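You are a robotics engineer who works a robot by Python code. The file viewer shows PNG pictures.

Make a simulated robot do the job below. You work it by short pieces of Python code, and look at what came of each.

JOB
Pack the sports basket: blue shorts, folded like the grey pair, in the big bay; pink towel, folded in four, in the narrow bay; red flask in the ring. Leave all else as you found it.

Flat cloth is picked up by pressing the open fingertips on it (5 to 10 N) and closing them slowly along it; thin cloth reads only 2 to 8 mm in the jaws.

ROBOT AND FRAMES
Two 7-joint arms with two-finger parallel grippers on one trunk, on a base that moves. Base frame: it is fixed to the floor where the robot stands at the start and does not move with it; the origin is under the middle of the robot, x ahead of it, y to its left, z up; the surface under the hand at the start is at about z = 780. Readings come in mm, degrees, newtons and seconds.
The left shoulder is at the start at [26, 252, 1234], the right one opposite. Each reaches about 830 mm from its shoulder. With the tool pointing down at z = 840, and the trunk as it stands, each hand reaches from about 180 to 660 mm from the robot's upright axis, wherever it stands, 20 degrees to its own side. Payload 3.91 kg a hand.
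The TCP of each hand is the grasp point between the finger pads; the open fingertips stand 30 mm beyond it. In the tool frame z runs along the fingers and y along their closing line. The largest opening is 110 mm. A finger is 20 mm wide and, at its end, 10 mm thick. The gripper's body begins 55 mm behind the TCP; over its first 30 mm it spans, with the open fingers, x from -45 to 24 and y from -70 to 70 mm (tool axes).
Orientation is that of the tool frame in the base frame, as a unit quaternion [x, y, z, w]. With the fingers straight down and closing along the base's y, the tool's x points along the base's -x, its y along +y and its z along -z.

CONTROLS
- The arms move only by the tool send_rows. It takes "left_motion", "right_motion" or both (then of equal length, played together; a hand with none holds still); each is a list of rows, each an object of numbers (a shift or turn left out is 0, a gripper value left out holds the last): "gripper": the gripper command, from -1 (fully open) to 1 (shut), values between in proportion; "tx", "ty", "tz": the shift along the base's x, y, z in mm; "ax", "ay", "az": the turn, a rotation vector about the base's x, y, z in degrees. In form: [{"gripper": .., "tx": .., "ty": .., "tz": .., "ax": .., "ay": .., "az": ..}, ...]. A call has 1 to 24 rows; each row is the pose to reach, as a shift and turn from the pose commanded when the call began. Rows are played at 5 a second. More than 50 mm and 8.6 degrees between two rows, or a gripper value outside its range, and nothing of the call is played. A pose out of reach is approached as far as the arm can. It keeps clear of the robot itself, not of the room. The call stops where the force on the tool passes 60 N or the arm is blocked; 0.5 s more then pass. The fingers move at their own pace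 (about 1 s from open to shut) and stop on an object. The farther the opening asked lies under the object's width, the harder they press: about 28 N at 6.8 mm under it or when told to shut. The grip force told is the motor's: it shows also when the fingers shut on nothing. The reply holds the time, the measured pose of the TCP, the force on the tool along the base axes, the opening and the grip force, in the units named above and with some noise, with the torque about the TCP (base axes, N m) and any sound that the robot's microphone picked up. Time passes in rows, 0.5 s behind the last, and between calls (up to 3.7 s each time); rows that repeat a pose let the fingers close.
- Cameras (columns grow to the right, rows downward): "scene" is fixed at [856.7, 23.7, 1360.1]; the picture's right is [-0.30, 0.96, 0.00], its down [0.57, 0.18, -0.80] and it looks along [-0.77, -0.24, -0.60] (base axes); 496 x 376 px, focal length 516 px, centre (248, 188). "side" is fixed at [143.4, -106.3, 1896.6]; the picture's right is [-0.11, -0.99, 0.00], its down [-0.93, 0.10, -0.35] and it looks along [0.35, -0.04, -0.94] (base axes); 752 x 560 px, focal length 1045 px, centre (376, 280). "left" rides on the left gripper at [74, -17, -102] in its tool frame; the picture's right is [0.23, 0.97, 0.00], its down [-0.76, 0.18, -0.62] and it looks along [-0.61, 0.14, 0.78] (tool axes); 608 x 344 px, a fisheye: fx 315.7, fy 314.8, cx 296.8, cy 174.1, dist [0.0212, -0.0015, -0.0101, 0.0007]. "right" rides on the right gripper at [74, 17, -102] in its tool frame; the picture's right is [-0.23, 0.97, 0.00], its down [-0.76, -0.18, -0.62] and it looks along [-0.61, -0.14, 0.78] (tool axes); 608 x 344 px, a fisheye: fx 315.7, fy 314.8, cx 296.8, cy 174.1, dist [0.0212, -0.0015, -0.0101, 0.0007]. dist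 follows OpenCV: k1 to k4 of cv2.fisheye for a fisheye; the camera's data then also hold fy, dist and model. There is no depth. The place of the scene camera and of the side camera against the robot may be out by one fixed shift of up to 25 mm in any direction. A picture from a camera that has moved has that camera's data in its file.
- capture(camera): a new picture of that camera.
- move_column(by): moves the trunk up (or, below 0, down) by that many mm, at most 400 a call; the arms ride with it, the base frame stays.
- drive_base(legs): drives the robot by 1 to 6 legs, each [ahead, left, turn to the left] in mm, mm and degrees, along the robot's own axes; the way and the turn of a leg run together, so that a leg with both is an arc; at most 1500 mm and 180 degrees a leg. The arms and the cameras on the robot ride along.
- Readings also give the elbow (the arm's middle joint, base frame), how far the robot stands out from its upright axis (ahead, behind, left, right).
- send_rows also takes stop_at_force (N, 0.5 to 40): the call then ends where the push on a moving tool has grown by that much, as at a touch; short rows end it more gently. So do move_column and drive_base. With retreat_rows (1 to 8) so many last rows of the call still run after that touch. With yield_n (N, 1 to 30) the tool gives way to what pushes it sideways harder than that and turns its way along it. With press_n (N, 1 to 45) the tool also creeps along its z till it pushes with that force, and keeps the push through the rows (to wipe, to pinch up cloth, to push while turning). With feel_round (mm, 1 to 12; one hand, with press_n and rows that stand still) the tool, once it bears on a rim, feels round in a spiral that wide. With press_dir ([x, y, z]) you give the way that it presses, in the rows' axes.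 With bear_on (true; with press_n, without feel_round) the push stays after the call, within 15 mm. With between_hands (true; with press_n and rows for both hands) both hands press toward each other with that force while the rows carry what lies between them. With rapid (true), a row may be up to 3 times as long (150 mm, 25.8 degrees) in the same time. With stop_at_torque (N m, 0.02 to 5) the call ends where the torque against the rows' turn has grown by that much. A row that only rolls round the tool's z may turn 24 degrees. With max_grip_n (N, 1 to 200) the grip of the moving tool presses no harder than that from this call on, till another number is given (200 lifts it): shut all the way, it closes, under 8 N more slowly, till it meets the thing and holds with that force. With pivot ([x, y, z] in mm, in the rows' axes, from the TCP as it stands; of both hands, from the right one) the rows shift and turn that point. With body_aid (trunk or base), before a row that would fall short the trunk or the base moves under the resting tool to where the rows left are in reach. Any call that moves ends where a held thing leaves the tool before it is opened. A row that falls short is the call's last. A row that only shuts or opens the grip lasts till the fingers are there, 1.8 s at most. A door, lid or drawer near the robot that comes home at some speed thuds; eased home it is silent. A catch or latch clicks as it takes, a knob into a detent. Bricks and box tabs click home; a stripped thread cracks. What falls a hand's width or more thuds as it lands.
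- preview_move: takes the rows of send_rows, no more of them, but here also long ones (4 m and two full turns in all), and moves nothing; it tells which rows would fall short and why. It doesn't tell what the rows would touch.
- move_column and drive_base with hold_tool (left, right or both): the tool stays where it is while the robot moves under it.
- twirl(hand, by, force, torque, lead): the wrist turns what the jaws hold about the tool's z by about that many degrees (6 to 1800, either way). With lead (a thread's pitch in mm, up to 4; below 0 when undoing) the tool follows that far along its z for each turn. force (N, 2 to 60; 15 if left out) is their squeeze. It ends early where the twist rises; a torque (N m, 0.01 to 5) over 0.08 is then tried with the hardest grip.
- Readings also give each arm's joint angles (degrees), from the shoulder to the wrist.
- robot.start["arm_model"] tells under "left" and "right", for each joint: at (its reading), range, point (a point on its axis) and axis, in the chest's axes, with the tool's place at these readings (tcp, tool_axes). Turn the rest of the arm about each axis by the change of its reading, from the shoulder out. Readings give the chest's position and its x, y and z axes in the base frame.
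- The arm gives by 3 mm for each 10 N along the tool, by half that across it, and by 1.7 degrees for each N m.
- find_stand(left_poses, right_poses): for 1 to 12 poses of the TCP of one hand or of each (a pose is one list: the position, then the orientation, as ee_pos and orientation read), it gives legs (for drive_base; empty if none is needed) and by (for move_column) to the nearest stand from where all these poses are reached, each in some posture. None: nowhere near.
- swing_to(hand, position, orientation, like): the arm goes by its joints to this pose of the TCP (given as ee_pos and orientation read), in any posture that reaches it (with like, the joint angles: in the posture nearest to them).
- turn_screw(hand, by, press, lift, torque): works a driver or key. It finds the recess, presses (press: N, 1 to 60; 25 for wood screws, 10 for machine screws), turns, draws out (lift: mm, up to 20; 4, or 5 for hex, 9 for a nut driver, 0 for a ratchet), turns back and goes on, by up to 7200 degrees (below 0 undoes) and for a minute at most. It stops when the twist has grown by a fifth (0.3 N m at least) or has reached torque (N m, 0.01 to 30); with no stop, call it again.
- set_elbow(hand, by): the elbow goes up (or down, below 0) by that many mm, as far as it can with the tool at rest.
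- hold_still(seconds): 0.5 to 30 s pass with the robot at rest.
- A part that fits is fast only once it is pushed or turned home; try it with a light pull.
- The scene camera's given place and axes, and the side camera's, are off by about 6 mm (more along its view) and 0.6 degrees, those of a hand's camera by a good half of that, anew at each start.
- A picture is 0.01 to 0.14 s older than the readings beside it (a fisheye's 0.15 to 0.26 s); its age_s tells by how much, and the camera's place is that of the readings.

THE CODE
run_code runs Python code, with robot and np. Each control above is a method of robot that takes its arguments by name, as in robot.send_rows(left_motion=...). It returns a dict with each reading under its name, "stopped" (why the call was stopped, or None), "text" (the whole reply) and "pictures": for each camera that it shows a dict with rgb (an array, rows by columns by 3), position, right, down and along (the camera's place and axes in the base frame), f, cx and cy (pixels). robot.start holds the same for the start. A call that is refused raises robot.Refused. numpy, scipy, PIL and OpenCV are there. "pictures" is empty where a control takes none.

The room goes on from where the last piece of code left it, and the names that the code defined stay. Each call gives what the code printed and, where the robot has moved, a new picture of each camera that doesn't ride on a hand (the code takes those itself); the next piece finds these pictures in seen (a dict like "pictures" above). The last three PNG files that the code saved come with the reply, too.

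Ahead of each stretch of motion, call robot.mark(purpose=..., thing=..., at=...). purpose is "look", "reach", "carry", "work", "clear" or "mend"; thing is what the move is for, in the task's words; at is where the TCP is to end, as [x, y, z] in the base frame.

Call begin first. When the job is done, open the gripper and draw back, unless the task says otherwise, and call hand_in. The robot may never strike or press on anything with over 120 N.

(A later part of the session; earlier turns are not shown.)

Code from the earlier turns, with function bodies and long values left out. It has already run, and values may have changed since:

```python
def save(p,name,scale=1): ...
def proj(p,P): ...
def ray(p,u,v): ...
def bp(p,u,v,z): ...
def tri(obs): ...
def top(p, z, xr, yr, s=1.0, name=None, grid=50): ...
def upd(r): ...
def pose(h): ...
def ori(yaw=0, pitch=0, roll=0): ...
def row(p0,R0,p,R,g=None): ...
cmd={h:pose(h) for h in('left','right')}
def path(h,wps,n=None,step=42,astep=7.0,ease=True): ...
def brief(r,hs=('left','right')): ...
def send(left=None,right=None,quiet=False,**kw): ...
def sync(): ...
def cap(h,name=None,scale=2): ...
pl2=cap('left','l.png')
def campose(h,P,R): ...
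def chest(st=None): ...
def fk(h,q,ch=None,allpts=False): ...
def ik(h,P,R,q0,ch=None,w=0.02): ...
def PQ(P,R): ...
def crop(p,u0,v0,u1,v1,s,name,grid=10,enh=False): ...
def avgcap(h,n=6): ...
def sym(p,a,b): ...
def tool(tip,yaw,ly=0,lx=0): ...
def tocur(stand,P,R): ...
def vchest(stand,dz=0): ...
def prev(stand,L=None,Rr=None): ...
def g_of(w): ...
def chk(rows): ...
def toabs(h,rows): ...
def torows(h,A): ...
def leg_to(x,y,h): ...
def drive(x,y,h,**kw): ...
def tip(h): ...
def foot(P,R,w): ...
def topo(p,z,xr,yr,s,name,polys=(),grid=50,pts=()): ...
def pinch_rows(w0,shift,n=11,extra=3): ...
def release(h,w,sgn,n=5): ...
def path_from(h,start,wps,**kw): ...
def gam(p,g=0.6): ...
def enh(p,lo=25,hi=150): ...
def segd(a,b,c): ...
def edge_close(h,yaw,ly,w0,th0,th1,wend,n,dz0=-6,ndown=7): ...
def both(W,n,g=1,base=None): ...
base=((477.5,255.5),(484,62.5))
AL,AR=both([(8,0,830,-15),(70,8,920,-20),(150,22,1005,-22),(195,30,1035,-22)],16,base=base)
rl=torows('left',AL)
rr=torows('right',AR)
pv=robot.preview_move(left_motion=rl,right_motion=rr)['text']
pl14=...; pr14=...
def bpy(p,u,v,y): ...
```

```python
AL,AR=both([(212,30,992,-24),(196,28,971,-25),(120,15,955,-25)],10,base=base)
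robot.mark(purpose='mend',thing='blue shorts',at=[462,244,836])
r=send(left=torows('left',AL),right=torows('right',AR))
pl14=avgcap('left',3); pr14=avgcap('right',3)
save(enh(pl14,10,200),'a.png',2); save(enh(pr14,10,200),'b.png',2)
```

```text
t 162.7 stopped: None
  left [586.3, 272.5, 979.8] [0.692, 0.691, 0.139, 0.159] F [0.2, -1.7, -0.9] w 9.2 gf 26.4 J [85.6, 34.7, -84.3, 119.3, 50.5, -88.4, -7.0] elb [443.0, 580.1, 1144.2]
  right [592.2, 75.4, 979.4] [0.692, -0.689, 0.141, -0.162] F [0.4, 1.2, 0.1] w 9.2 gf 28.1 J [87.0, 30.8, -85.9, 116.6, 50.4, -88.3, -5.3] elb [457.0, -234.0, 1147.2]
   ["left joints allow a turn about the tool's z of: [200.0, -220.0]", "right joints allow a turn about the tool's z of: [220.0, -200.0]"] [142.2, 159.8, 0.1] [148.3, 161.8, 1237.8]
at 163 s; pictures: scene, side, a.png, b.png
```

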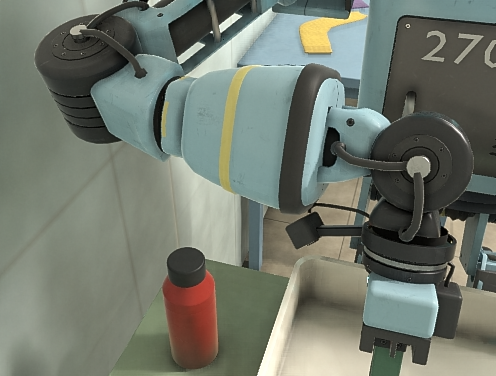

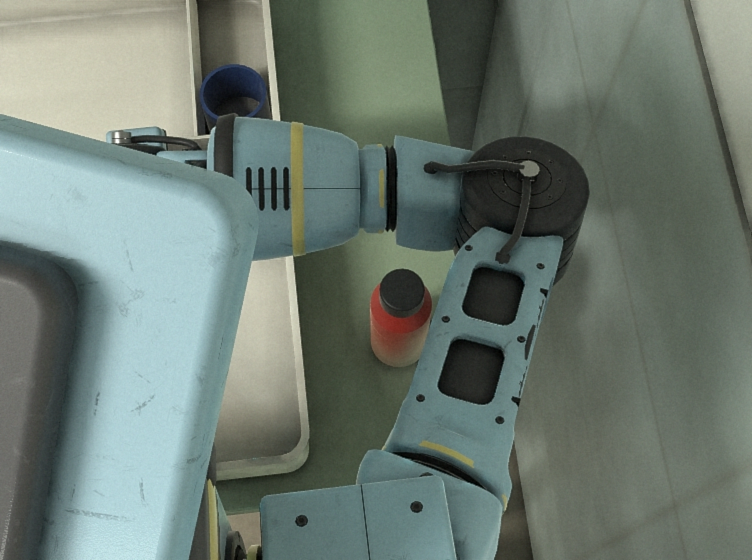

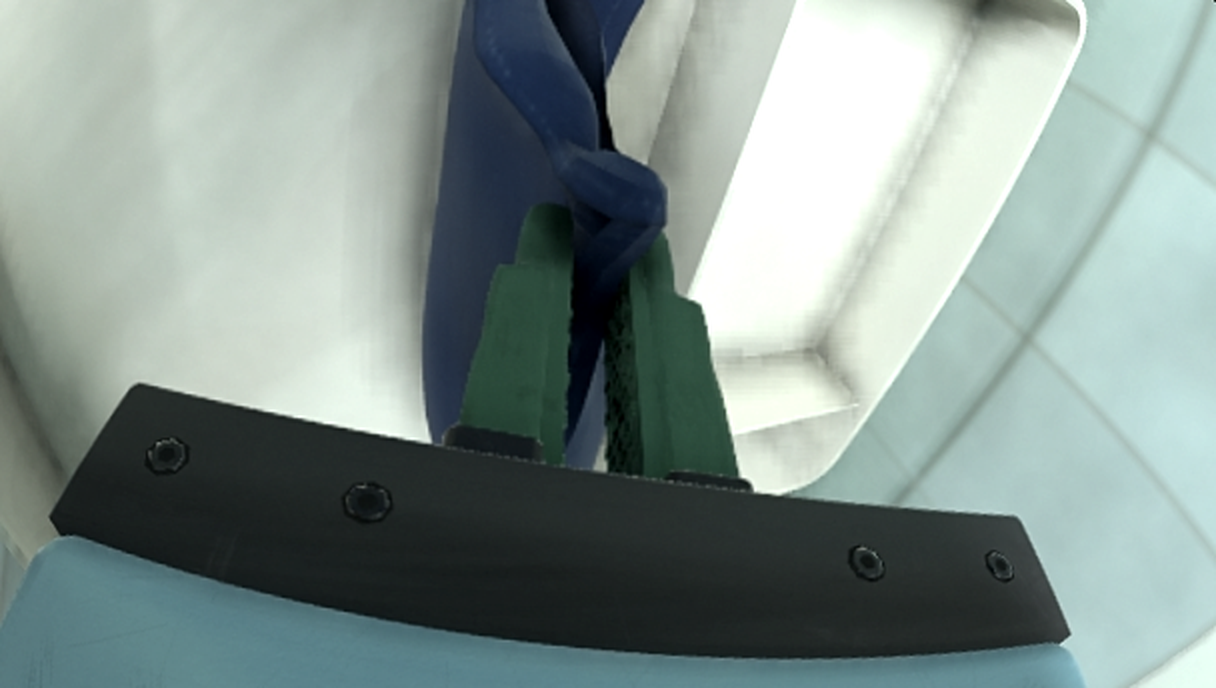

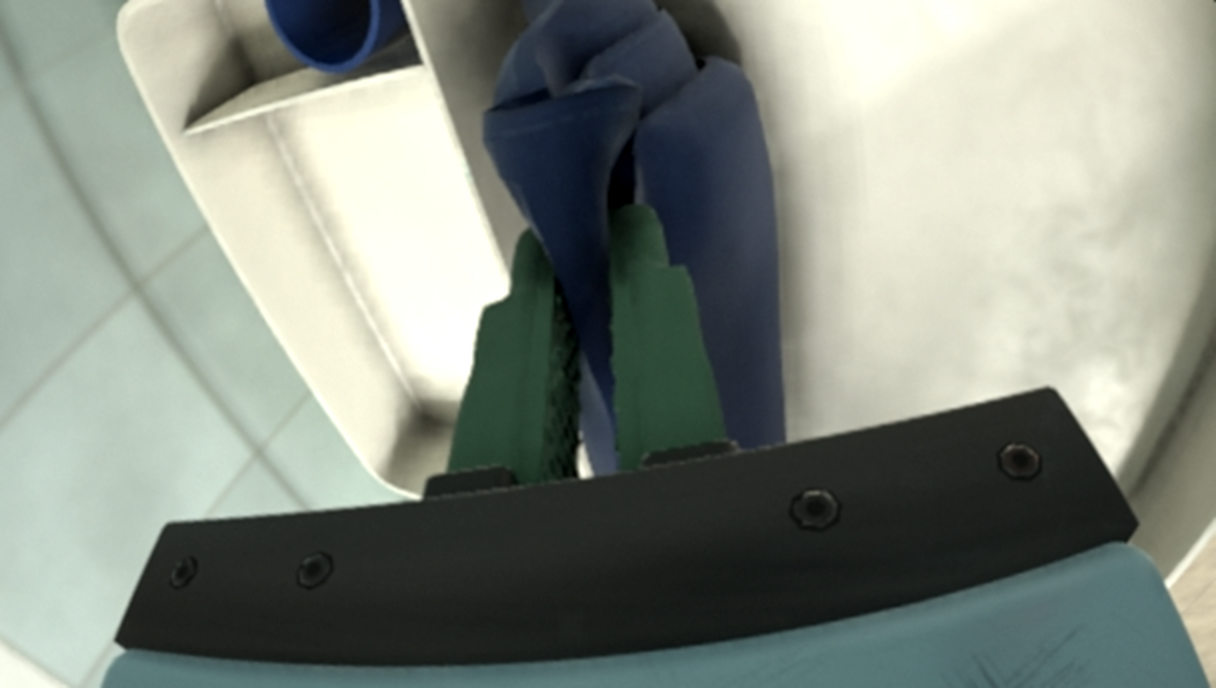

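```python
AL,AR=both([(62,4,900,-23),(8,-8,835,-20),(-9,-11,808,-18)],11,base=base)
r=send(left=torows('left',AL),right=torows('right',AR))
save(enh(cap('left'),10,220),'c.png',2)
if not r['stopped'] and abs(r['left_force'][2])<5 and abs(r['right_force'][2])<5:
    robot.mark(purpose='clear',thing='blue shorts',at=[520,20,1060])
    BL=[(*cmd['left'],g_of(w)) for w in(22,34,46,56)]; BR=[(*cmd['right'],g_of(w)) for w in(22,34,46,56)]
    BL+=path_from('left',BL[-1],[(*tool([458,245,865],-90,2,-15),g_of(56)),(*tool([520,345,1000],-90,4,-2),g_of(100))],n=10)
    BR+=path_from('right',BR[-1],[(*tool([464,52,865],90,-2,-15),g_of(56)),(*tool([530,25,1030],90,0,-2),g_of(100))],n=10)
    rl=torows('left',BL); rr=torows('right',BR)
    pv=robot.preview_move(left_motion=rl,right_motion=rr)['text']; print(pv,chk(rl),chk(rr))
    if 'every row' in pv:
        r=send(left=rl,right=rr)
        pl15=avgcap('left',3); pr15=avgcap('right',3)
        save(enh(pl15,10,220),'a.png',2); save(enh(pr15,10,220),'b.png',2)
```

```text
t 166.0 stopped: None
  left [460.3, 246.3, 833.6] [0.699, 0.698, 0.098, 0.121] F [-0.4, -1.2, 0.1] w 9.2 gf 26.2 J [68.0, 30.6, -97.6, 122.6, 32.2, -86.1, 6.5] elb [407.9, 558.9, 1054.0]
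  right [466.9, 49.7, 834.6] [-0.698, 0.699, -0.101, 0.121] F [1.1, 1.7, 2.6] w 9.2 gf 27.9 J [70.6, 35.6, -100.0, 124.6, 32.6, -82.8, 6.5] elb [406.0, -259.1, 1072.1]
   ["left joints allow a turn about the tool's z of: [220.0, -230.0]", "right joints allow a turn about the tool's z of: [240.0, -220.0]"] [142.2, 159.8, 0.1] [147.5, 161.9, 1238.7]
every row is in reach (14, np.float64(33.2), np.float64(2.0)) (14, np.float64(30.6), np.float64(2.0))
t 174.7 stopped: None
  left [520.2, 347.8, 1027.1] [0.706, 0.708, -0.014, 0.033] F [-0.1, -0.2, -0.3] w 99.9 gf 0.0 J [85.9, 48.0, -72.2, 124.2, 82.0, -96.0, -16.4] elb [401.0, 642.8, 1166.9]
  right [529.8, 24.1, 1058.0] [-0.706, 0.708, -0.014, 0.009] F [0.0, 0.4, -0.1] w 100.3 gf 0.1 J [93.7, 37.3, -75.7, 119.5, 85.0, -101.1, -9.1] elb [448.2, -268.0, 1191.1]
   ["left joints allow a turn about the tool's z of: [150.0, -190.0]", "right joints allow a turn about the tool's z of: [180.0, -160.0]"] [142.2, 159.8, 0.1] [147.9, 161.7, 1238.1]
at 175 s; pictures: scene, side, c.png, a.png, b.png
```

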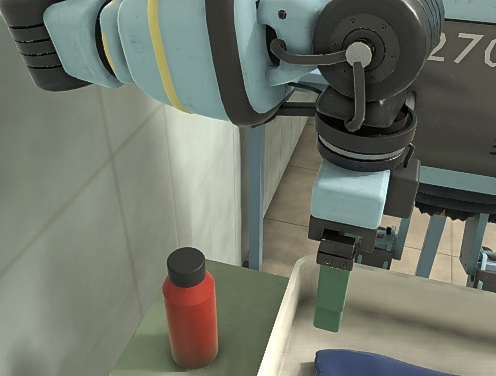

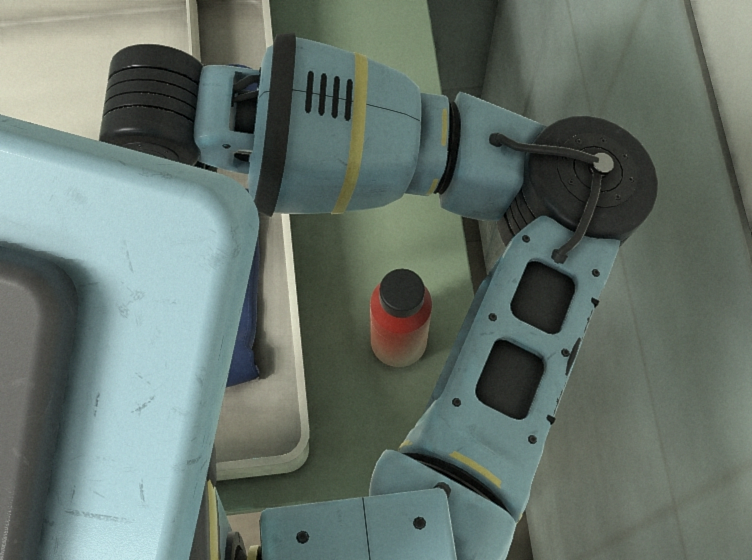

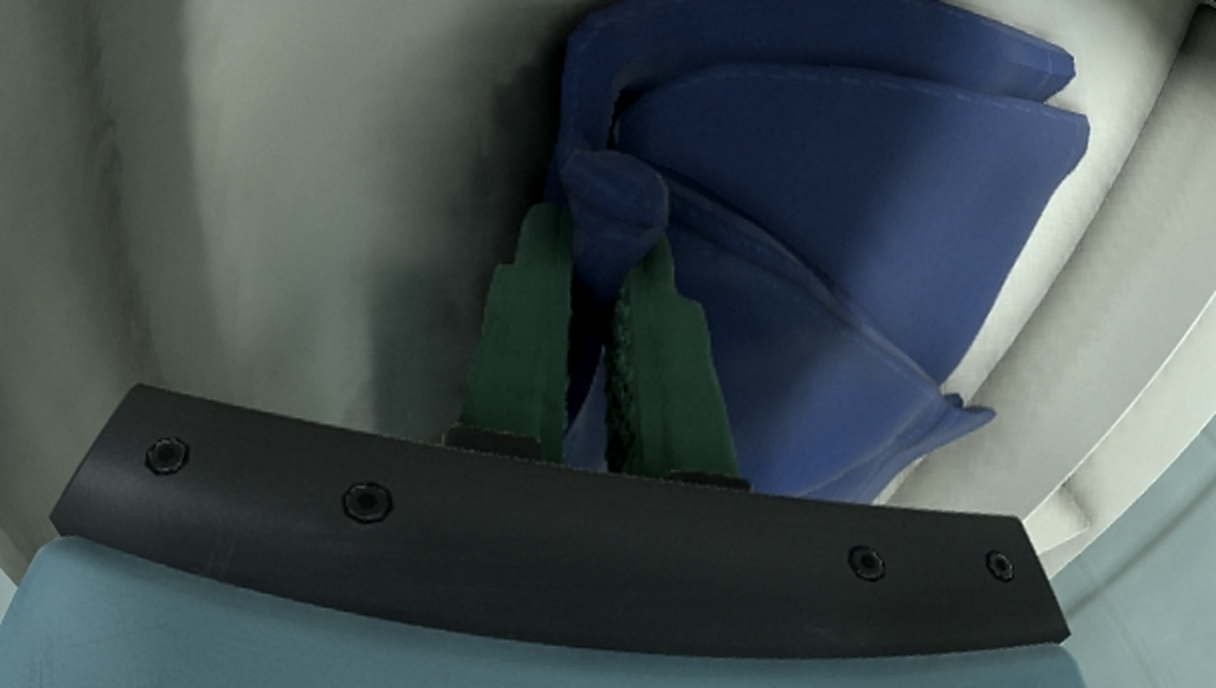

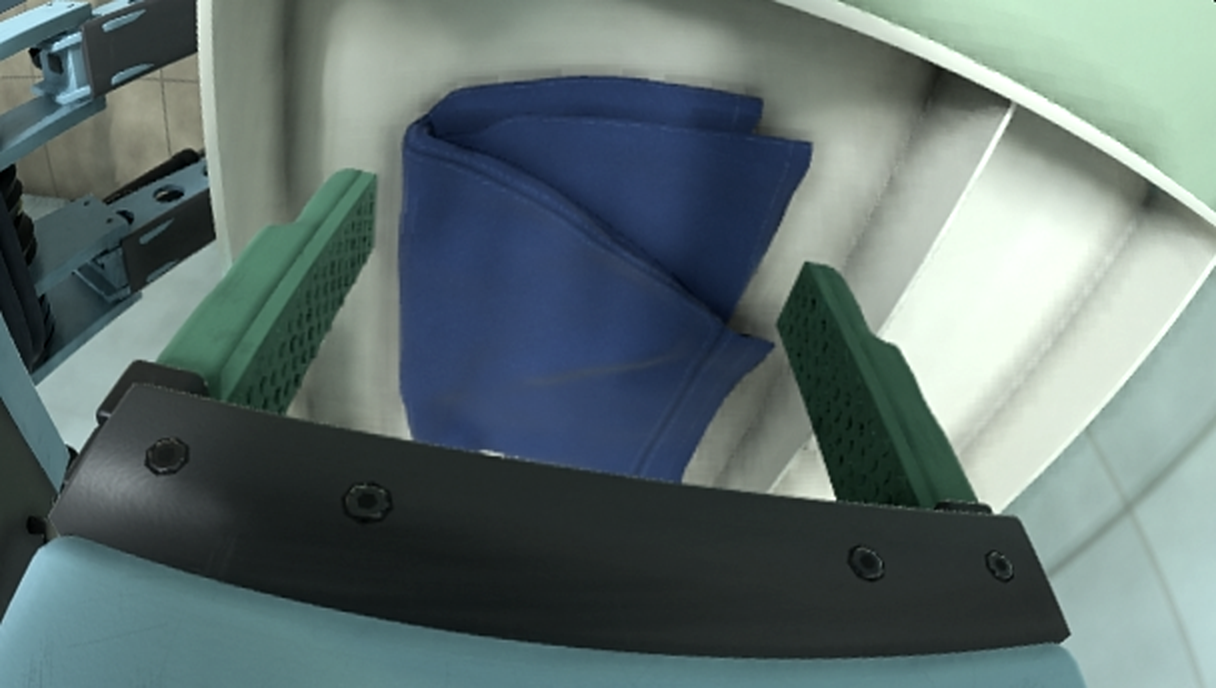

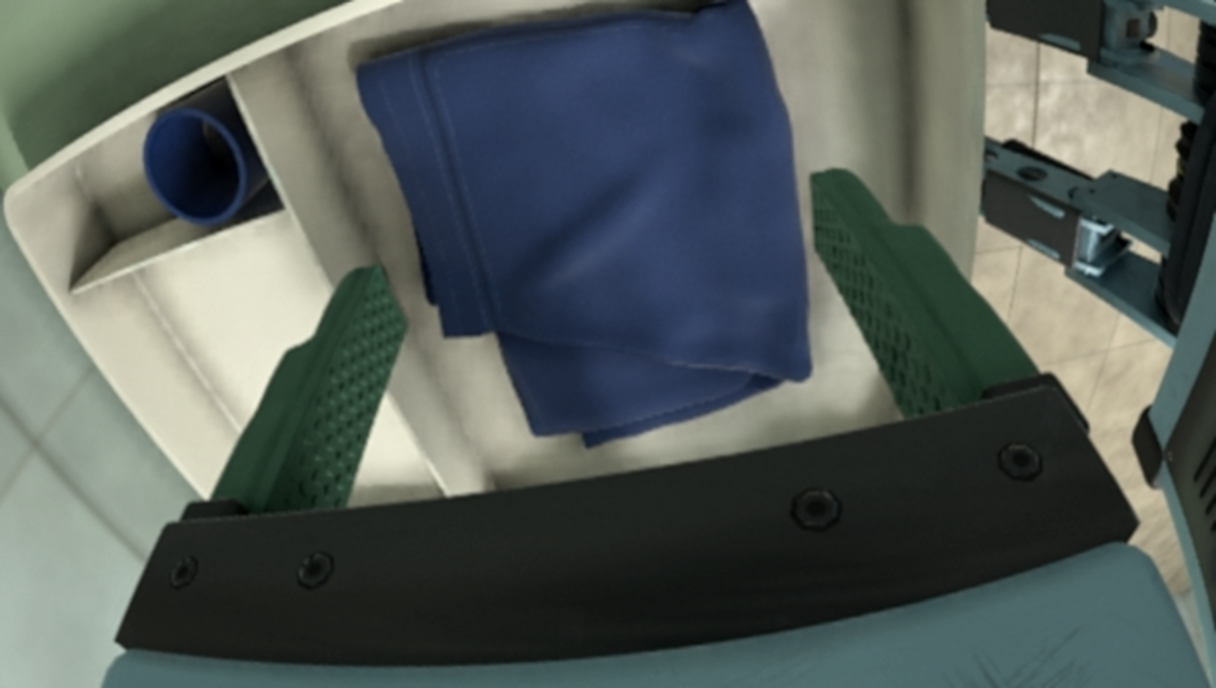

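```python
topo(enh(pl15,10,220),795,(330,960),(-80,440),1.3,'c.png')
robot.mark(purpose='reach',thing='pink towel',at=[510,1410,1027])
r=drive(125,1220,0)
pl16=avgcap('left',3); pr16=avgcap('right',3)
save(pl16,'a.png',2); save(pr16,'b.png',2)
```

```text
leg [-1.6300e+01  1.0602e+03 -1.0000e-01]
t 184.2 stopped: None
  left [509.7, 1401.8, 1027.3] [0.71, 0.703, -0.014, 0.033] F [0.2, -0.1, -0.2] w 99.9 gf 0.1 J [85.9, 48.0, -72.3, 124.4, 81.9, -96.0, -16.2] elb [393.9, 1697.8, 1167.0]
  right [515.4, 1078.1, 1057.7] [-0.702, 0.712, -0.014, 0.009] F [0.2, 0.5, -0.1] w 100.3 gf 0.0 J [93.7, 37.4, -75.8, 119.7, 84.9, -101.1, -9.1] elb [429.8, 786.0, 1191.0]
   [] [128.0, 1219.2, -0.5] [135.4, 1220.5, 1238.1]
at 184 s; pictures: scene, side, c.png, a.png, b.png
```

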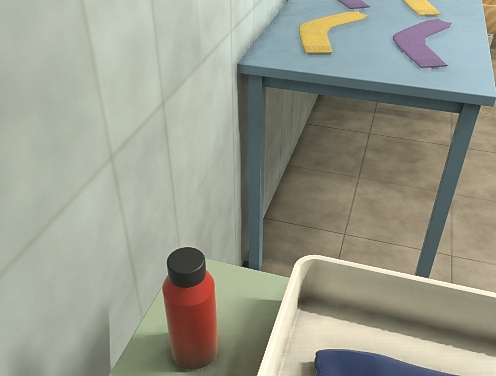

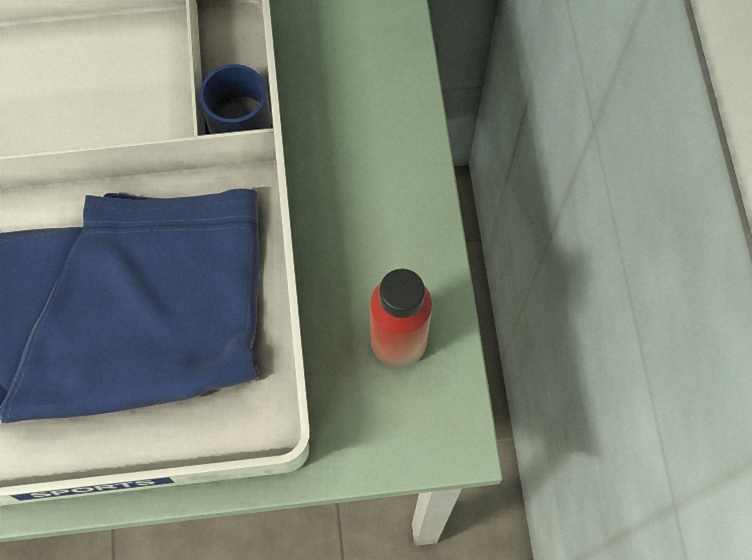

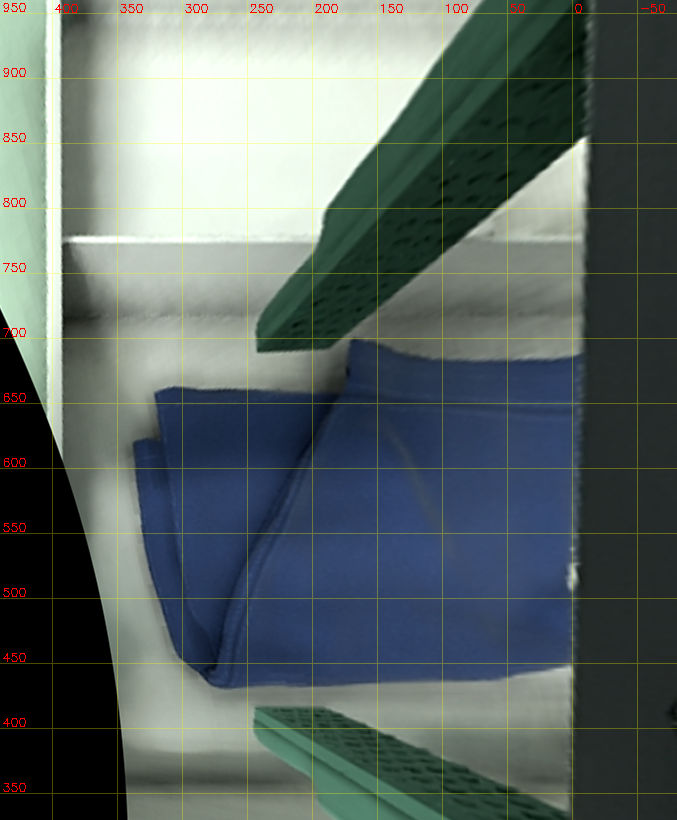

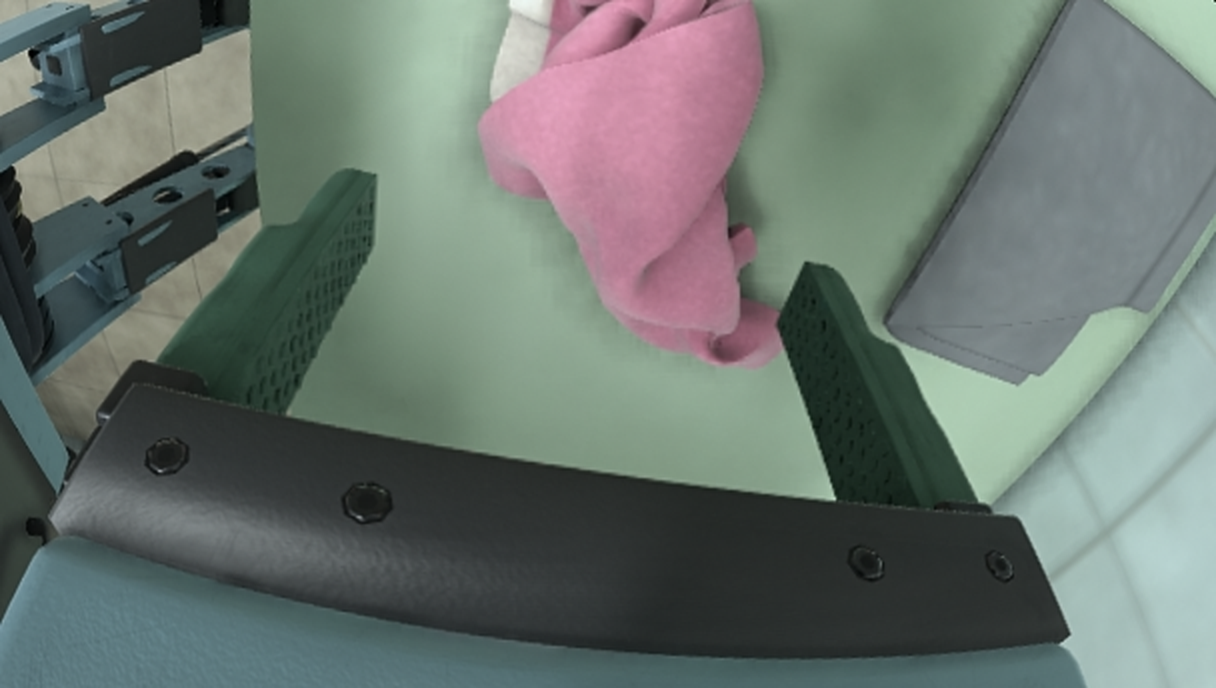

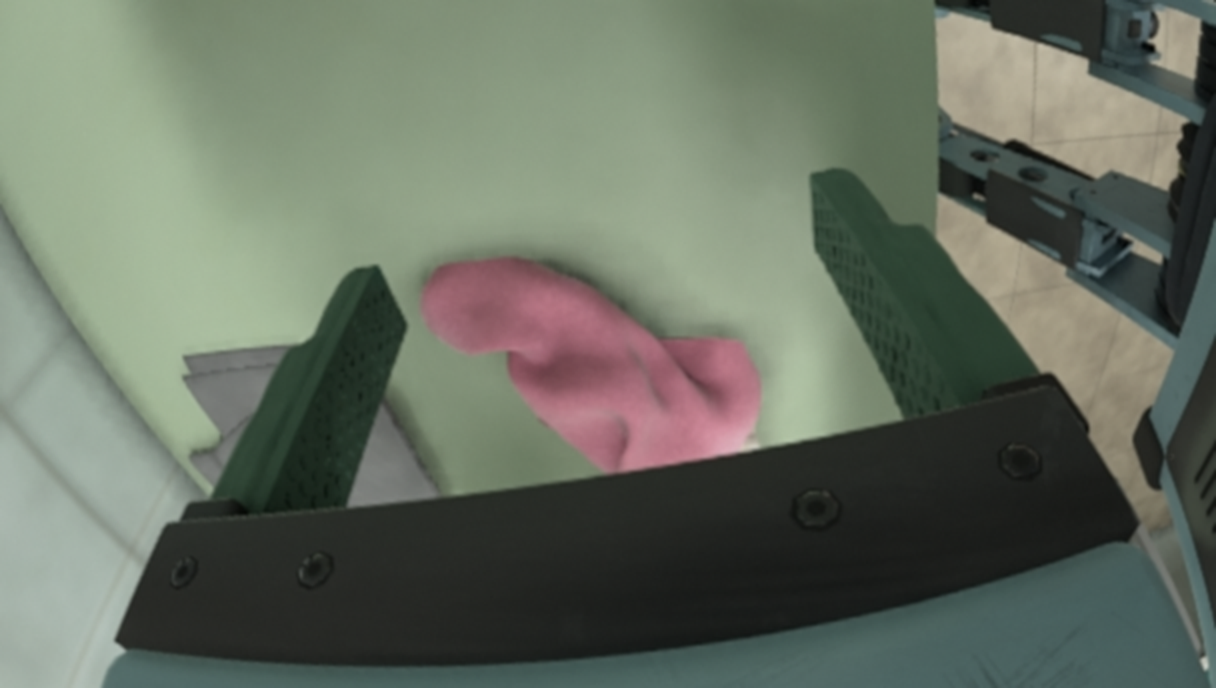

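```python
robot.mark(purpose='reach',thing='pink towel',at=[530,1490,950])
rl=path('left',[(*tool([525,1485,915],-90,8),g_of(100))],n=6)
pv=robot.preview_move(left_motion=rl)['text']; print(pv,chk(rl))
r=send(left=rl)
pl17=avgcap('left',5); save(pl17,'a.png',2); crop(pl17,180,20,440,240,4,'b.png',enh=True)
```

```text
every row is in reach (6, np.float64(26.9), np.float64(1.0))
t 185.8 stopped: None
  left [525.2, 1489.1, 944.3] [0.706, 0.705, -0.049, 0.048] F [0.0, -0.1, -0.2] w 99.9 gf 0.0 J [74.7, 61.5, -73.2, 117.5, 78.4, -81.8, -35.8] elb [325.0, 1749.0, 1151.1]
   ["left joints allow a turn about the tool's z of: [130.0, -210.0]"] [128.0, 1219.2, -0.5] [135.3, 1219.9, 1238.1]
at 186 s; pictures: scene, side, a.png, b.png
```

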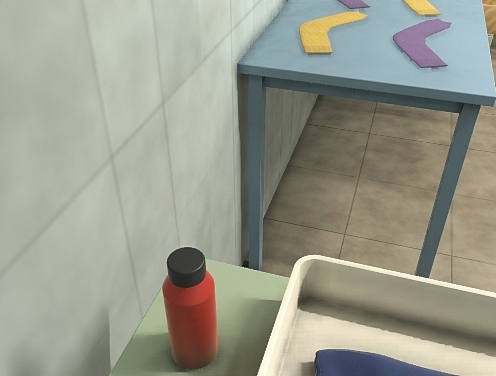

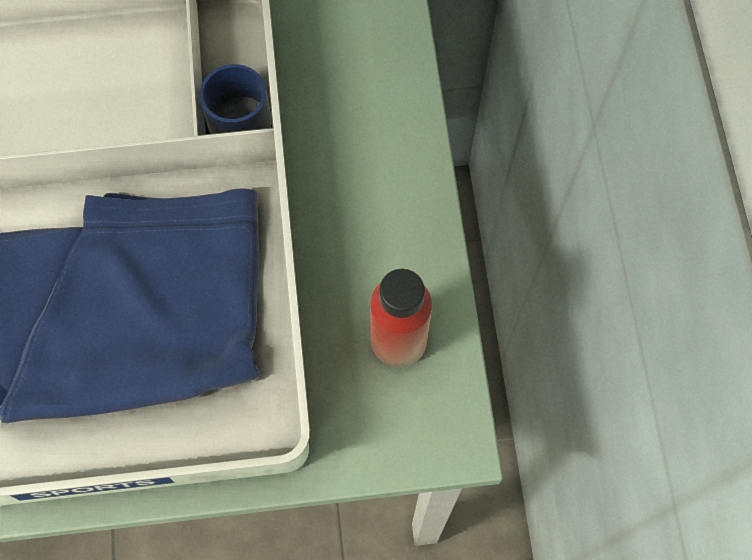

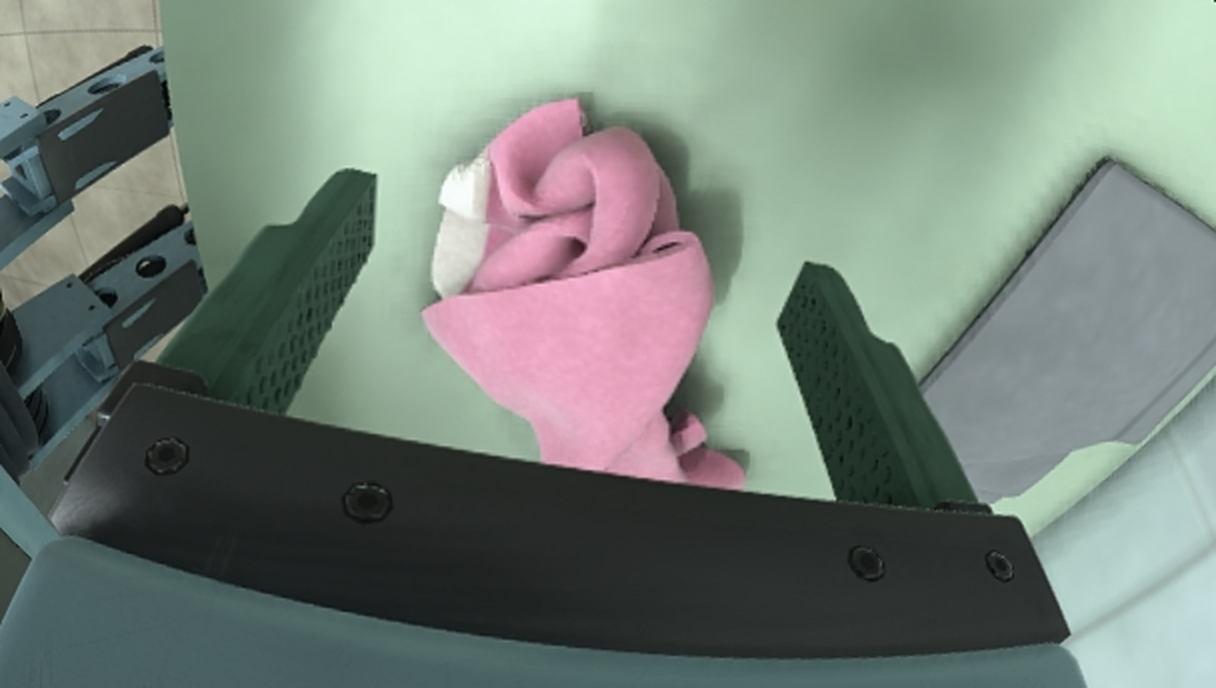

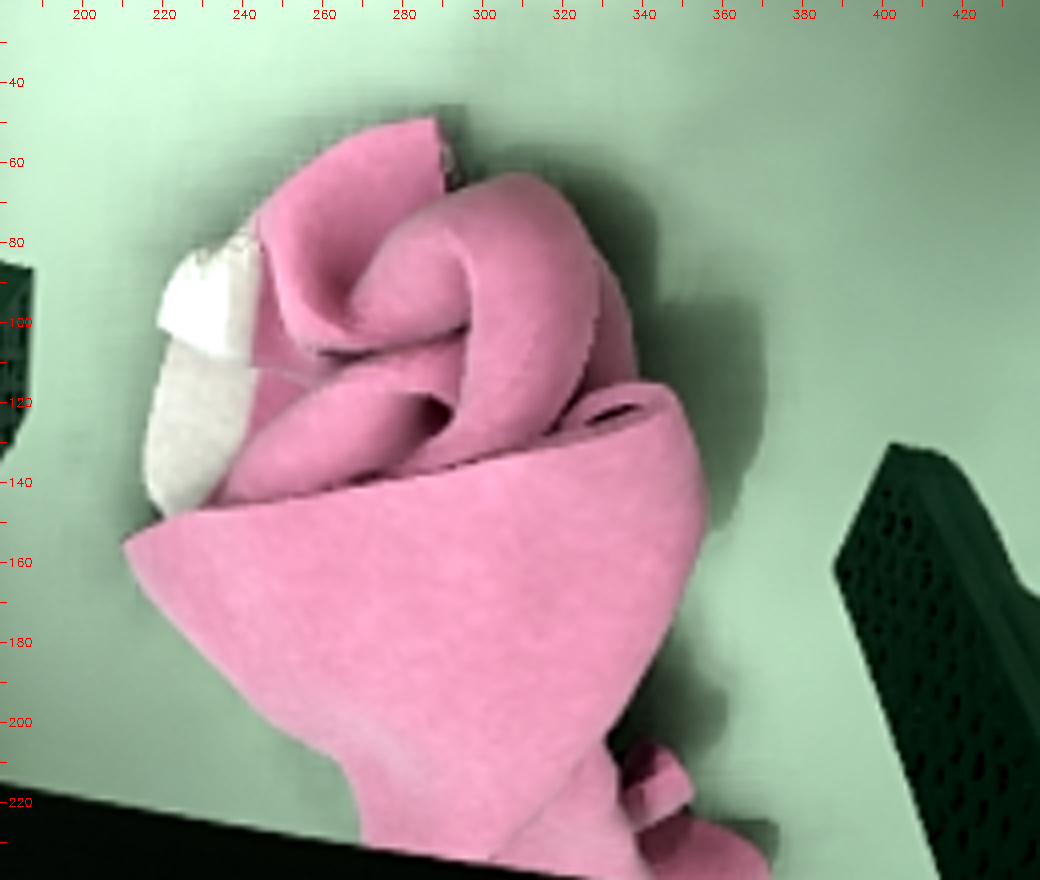

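```python
crop(pl16,220,0,420,200,5,'a.png',enh=True)
print('edge right end',tri([(pl17,346,118),(pl2,306,148)]))
print('edge left end',tri([(pl17,210,155),(pl16,239,62)]))
print('low loop tip',tri([(pl17,288,49),(pl2,329,122)]))
print('nub',tri([(pl17,352,217),(pl16,378,125),(pl2,232,140)]))
topo(pl17,820,(420,740),(1200,1520),3,'b.png',grid=20)
```

```text
edge right end (array([ 570.86056603, 1446.05471995,  837.25356436]), [[0.0, 0.0], [0.0, -0.0]])
edge left end (array([ 462.21552507, 1343.58529288,  801.33552385]), [[0.3, 0.1], [-0.2, -0.2]])
low loop tip (array([ 517.20290959, 1471.34504666,  792.48068389]), [[-0.3, -0.1], [-0.1, 0.1]])
nub (array([ 623.14163014, 1317.41443642,  831.15606471]), [[-0.4, 0.9], [-2.0, -2.2], [-0.9, 1.4]])
at 186 s; pictures: a.png, b.png
```

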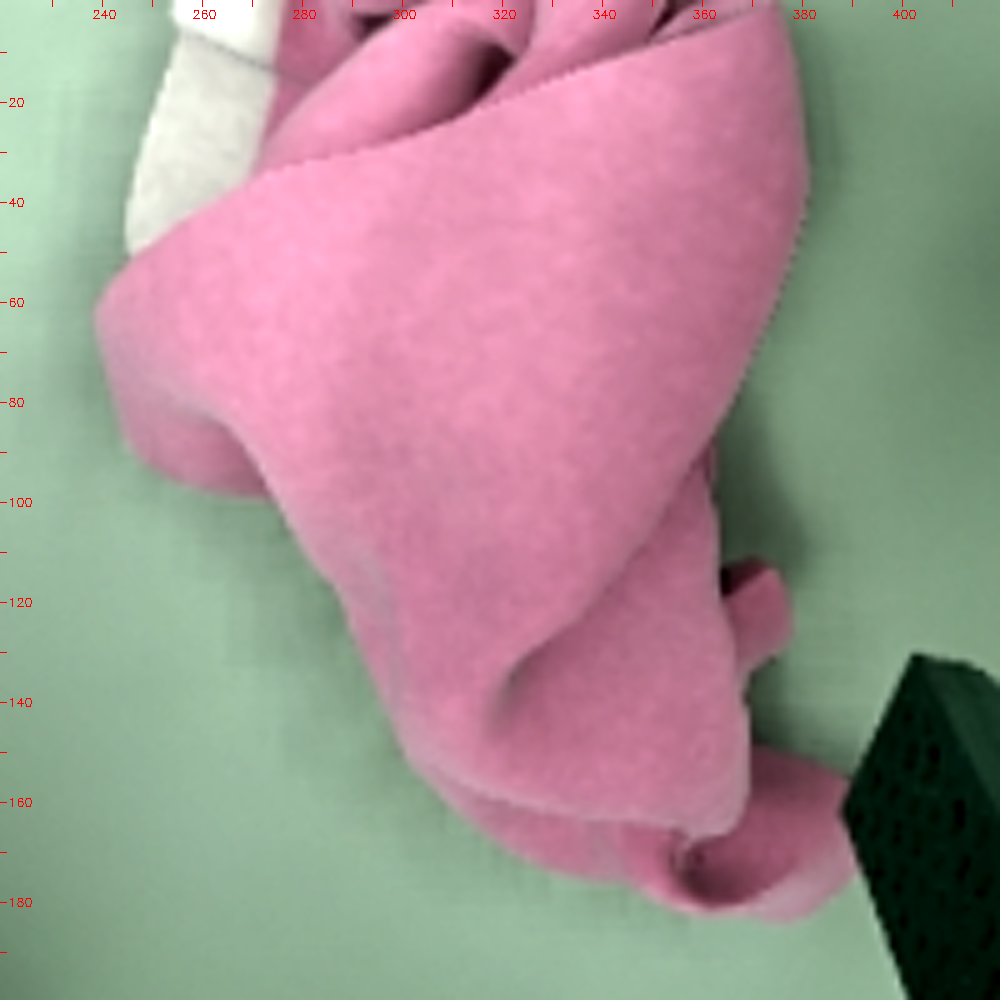

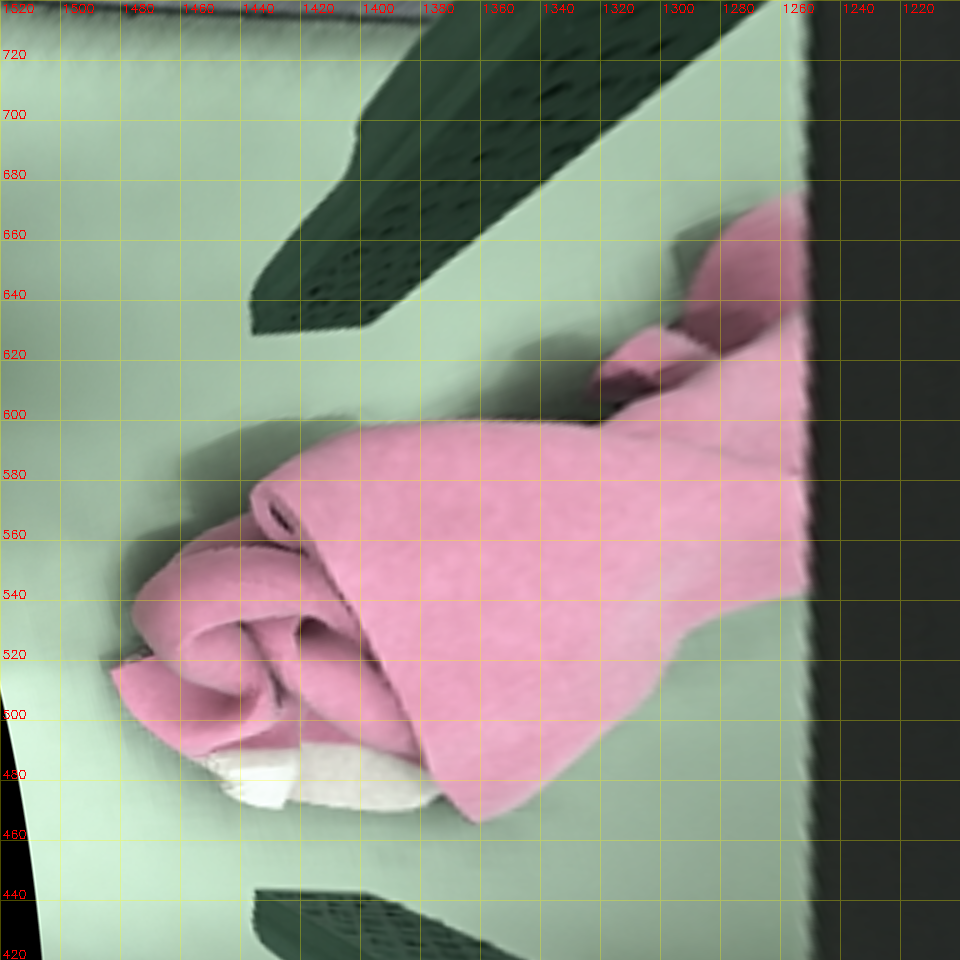

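```python
robot.mark(purpose='reach',thing='pink towel',at=[508,1490,865])
rl=path('left',[(*tool([506,1487,838],-78,12),g_of(50))],n=5)
pv=robot.preview_move(left_motion=rl)['text']; print(pv,chk(rl))
r=send(left=rl)
pl18=avgcap('left',5); save(pl18,'a.png',2); crop(pl18,200,60,420,240,5,'b.png',enh=True)
```

```text
every row is in reach (5, np.float64(22.8), np.float64(3.6))
t 187.2 stopped: None
  left [506.2, 1493.1, 866.6] [0.626, 0.772, -0.082, 0.066] F [-0.1, -0.2, -0.2] w 50.3 gf 0.1 J [64.3, 62.6, -75.1, 114.3, 73.2, -69.2, -28.0] elb [303.0, 1753.0, 1125.1]
   ["left joints allow a turn about the tool's z of: [140.0, -200.0]"] [128.0, 1219.2, -0.5] [135.3, 1219.9, 1238.1]
at 187 s; pictures: scene, side, a.png, b.png
```

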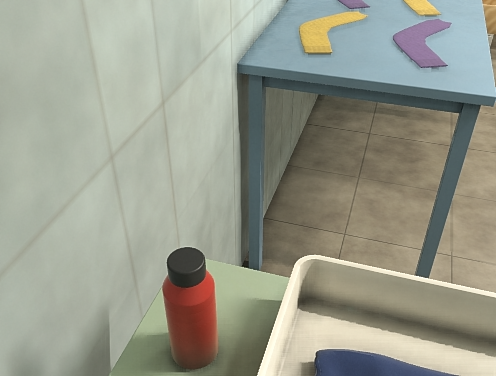

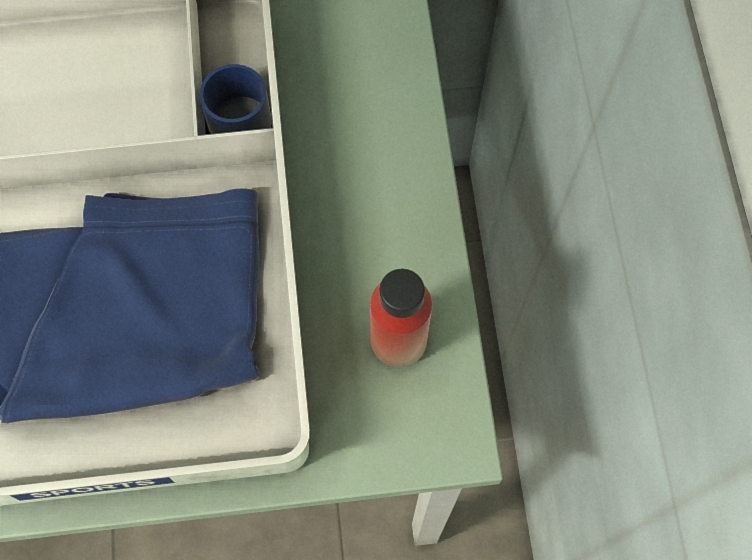

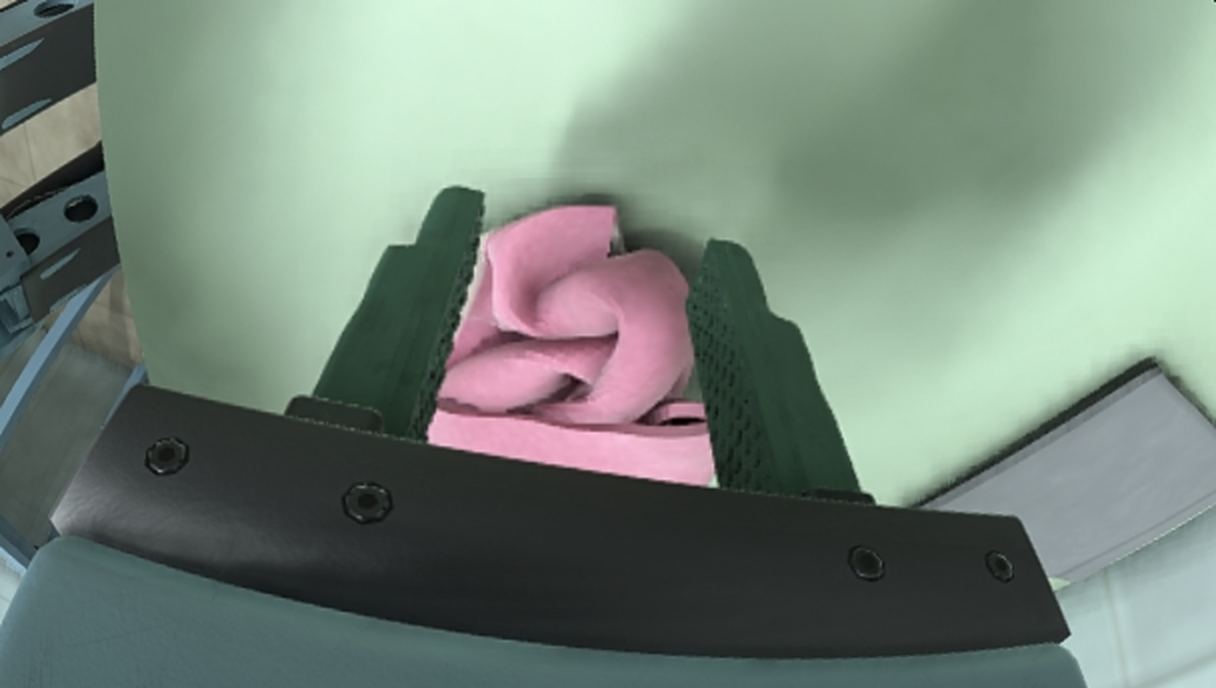

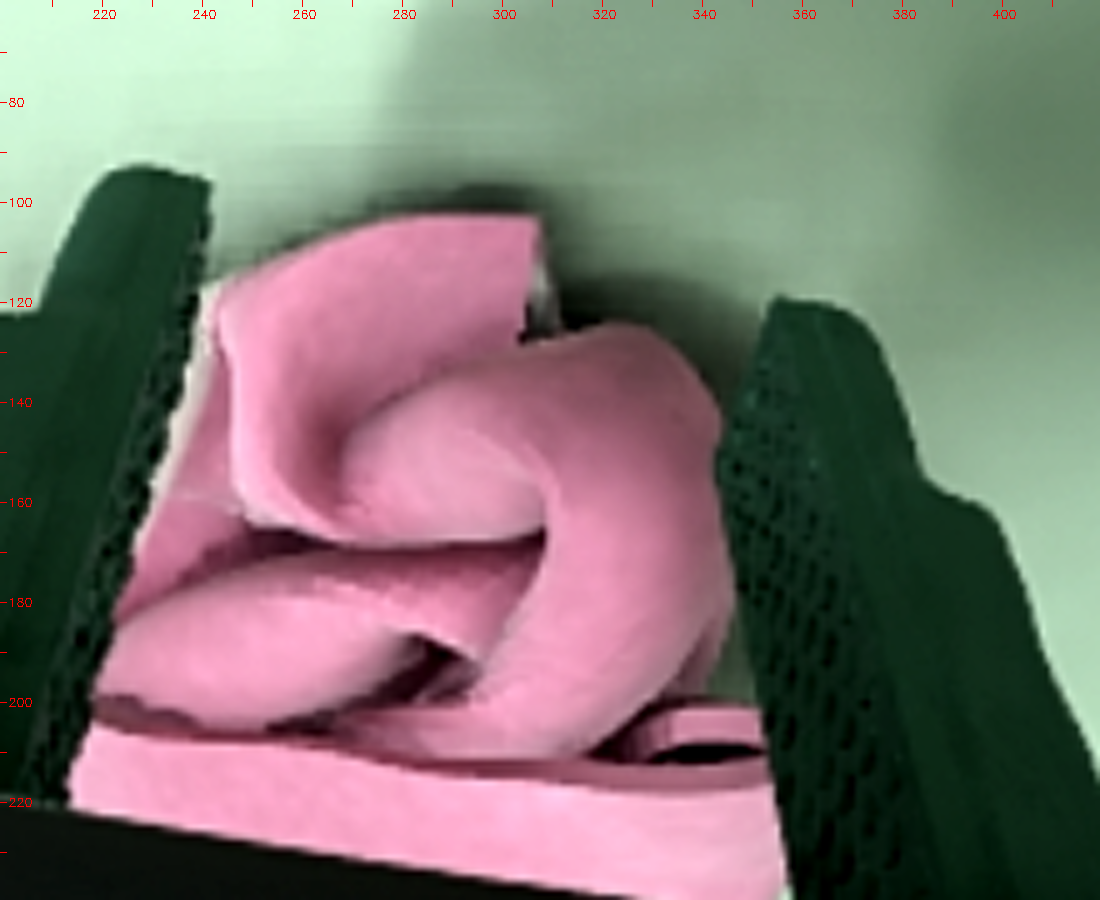

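```python
print(tri([(pl18,307,103),(pl17,288,49)]),tri([(pl18,243,121),(pl17,244,74)]))
robot.mark(purpose='reach',thing='pink towel',at=[503,1467,816])
rl=path('left',[(*tool([503,1470,815],-72,8),g_of(44)),(*tool([503,1464,796],-70,6),g_of(44))],n=4)
r=send(left=rl)
dn=[dict(tz=-3)]+[dict(tz=-6)]*5
cl=[dict(tz=-6,gripper=g_of(44*(1-i/8))) for i in range(1,9)]+[dict(tz=-6,gripper=1)]*2
r=send(left=dn+cl,press_n=6,press_dir=[0,0,-1]); print(tip('left'))
save(cap('left'),'a.png',2)
```

```text
(array([ 517.52428001, 1469.84641641,  789.53145292]), [[0.2, -0.2], [-0.1, 0.2]]) (array([ 485.30299637, 1441.59272967,  796.01026046]), [[0.6, -0.2], [-0.4, 0.2]])
t 188.4 stopped: None
  left [502.4, 1466.7, 825.3] [0.571, 0.819, -0.04, 0.029] F [-0.1, 0.0, -0.1] w 44.0 gf 0.0 J [63.2, 54.9, -79.8, 111.7, 62.8, -72.2, -11.9] elb [327.0, 1725.1, 1097.2]
   ["left joints allow a turn about the tool's z of: [160.0, -230.0]"] [128.0, 1219.2, -0.5] [135.0, 1219.9, 1238.4]
t 198.0 stopped: None
  left [506.1, 1468.2, 812.4] [0.572, 0.819, -0.036, 0.035] F [5.1, 1.7, 5.5] w 5.2 gf 3.9 J [62.0, 54.2, -80.0, 110.0, 61.0, -70.5, -12.3] elb [326.0, 1723.0, 1091.9]
   ["left joints allow a turn about the tool's z of: [170.0, -240.0]"] [128.0, 1219.2, -0.5] [135.3, 1219.9, 1238.4]
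[ 506.58415438 1465.23114349  782.55118955]
at 198 s; pictures: scene, side, a.png
```

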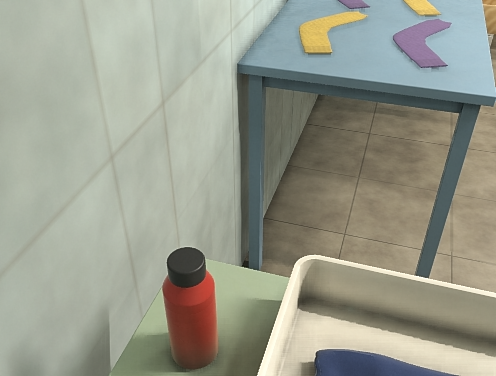

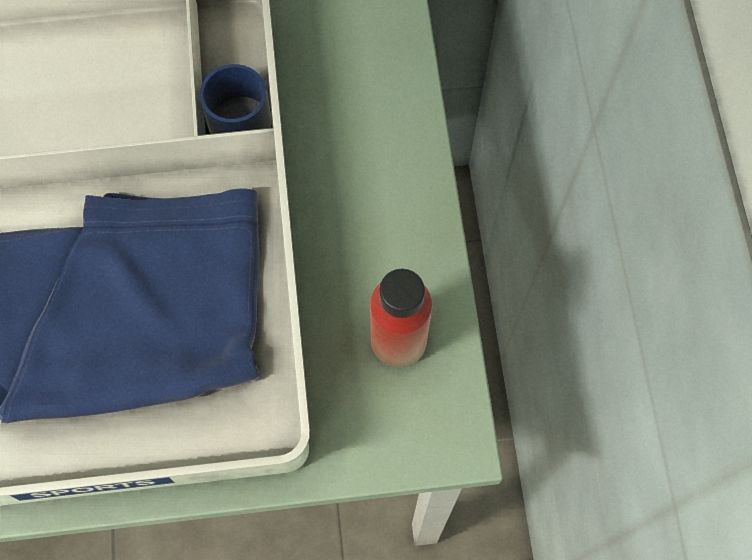

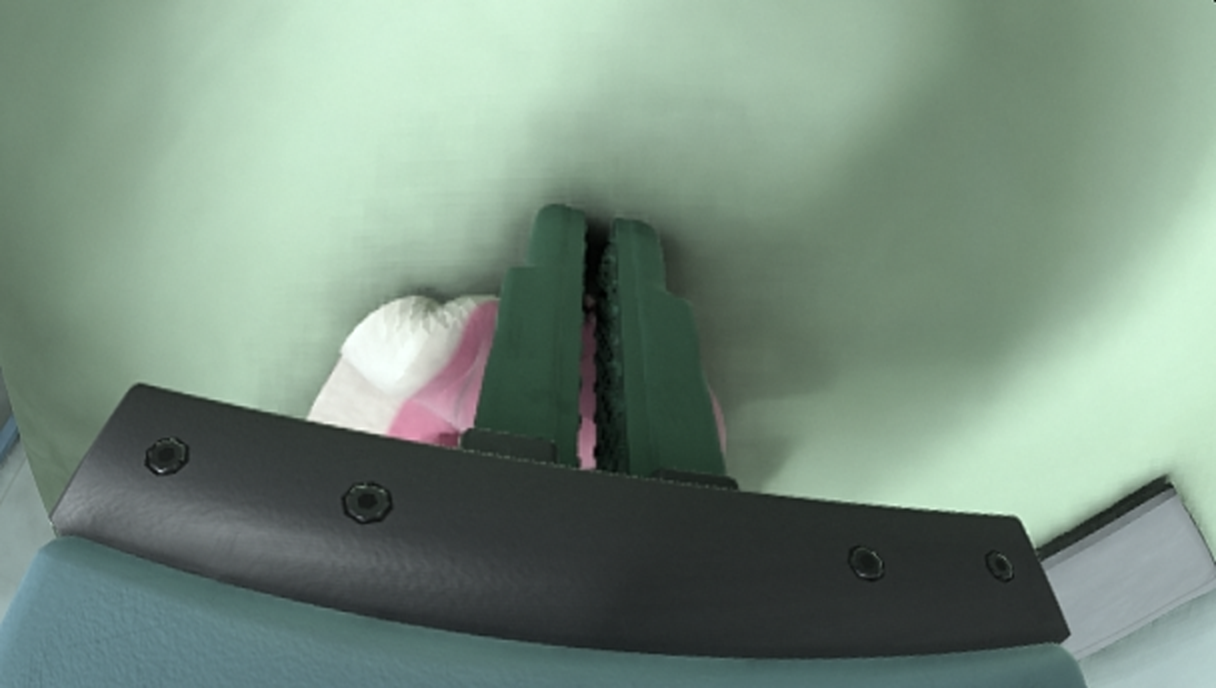

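```python
robot.mark(purpose='work',thing='pink towel',at=[506,1462,885])
rl=path('left',[(*tool([506,1460,855],-70,6),1)],n=5)
r=send(left=rl); save(cap('left'),'a.png',2)
```

```text
t 199.4 stopped: None
  left [502.8, 1462.1, 881.6] [0.574, 0.817, -0.047, 0.025] F [0.0, 0.0, -0.6] w 3.0 gf 28.1 J [67.2, 56.7, -76.1, 117.3, 68.5, -79.0, -10.6] elb [330.0, 1732.1, 1116.0]
   ["left joints allow a turn about the tool's z of: [160.0, -200.0]"] [128.0, 1219.2, -0.5] [135.1, 1219.9, 1238.4]
at 199 s; pictures: scene, side, a.png
```

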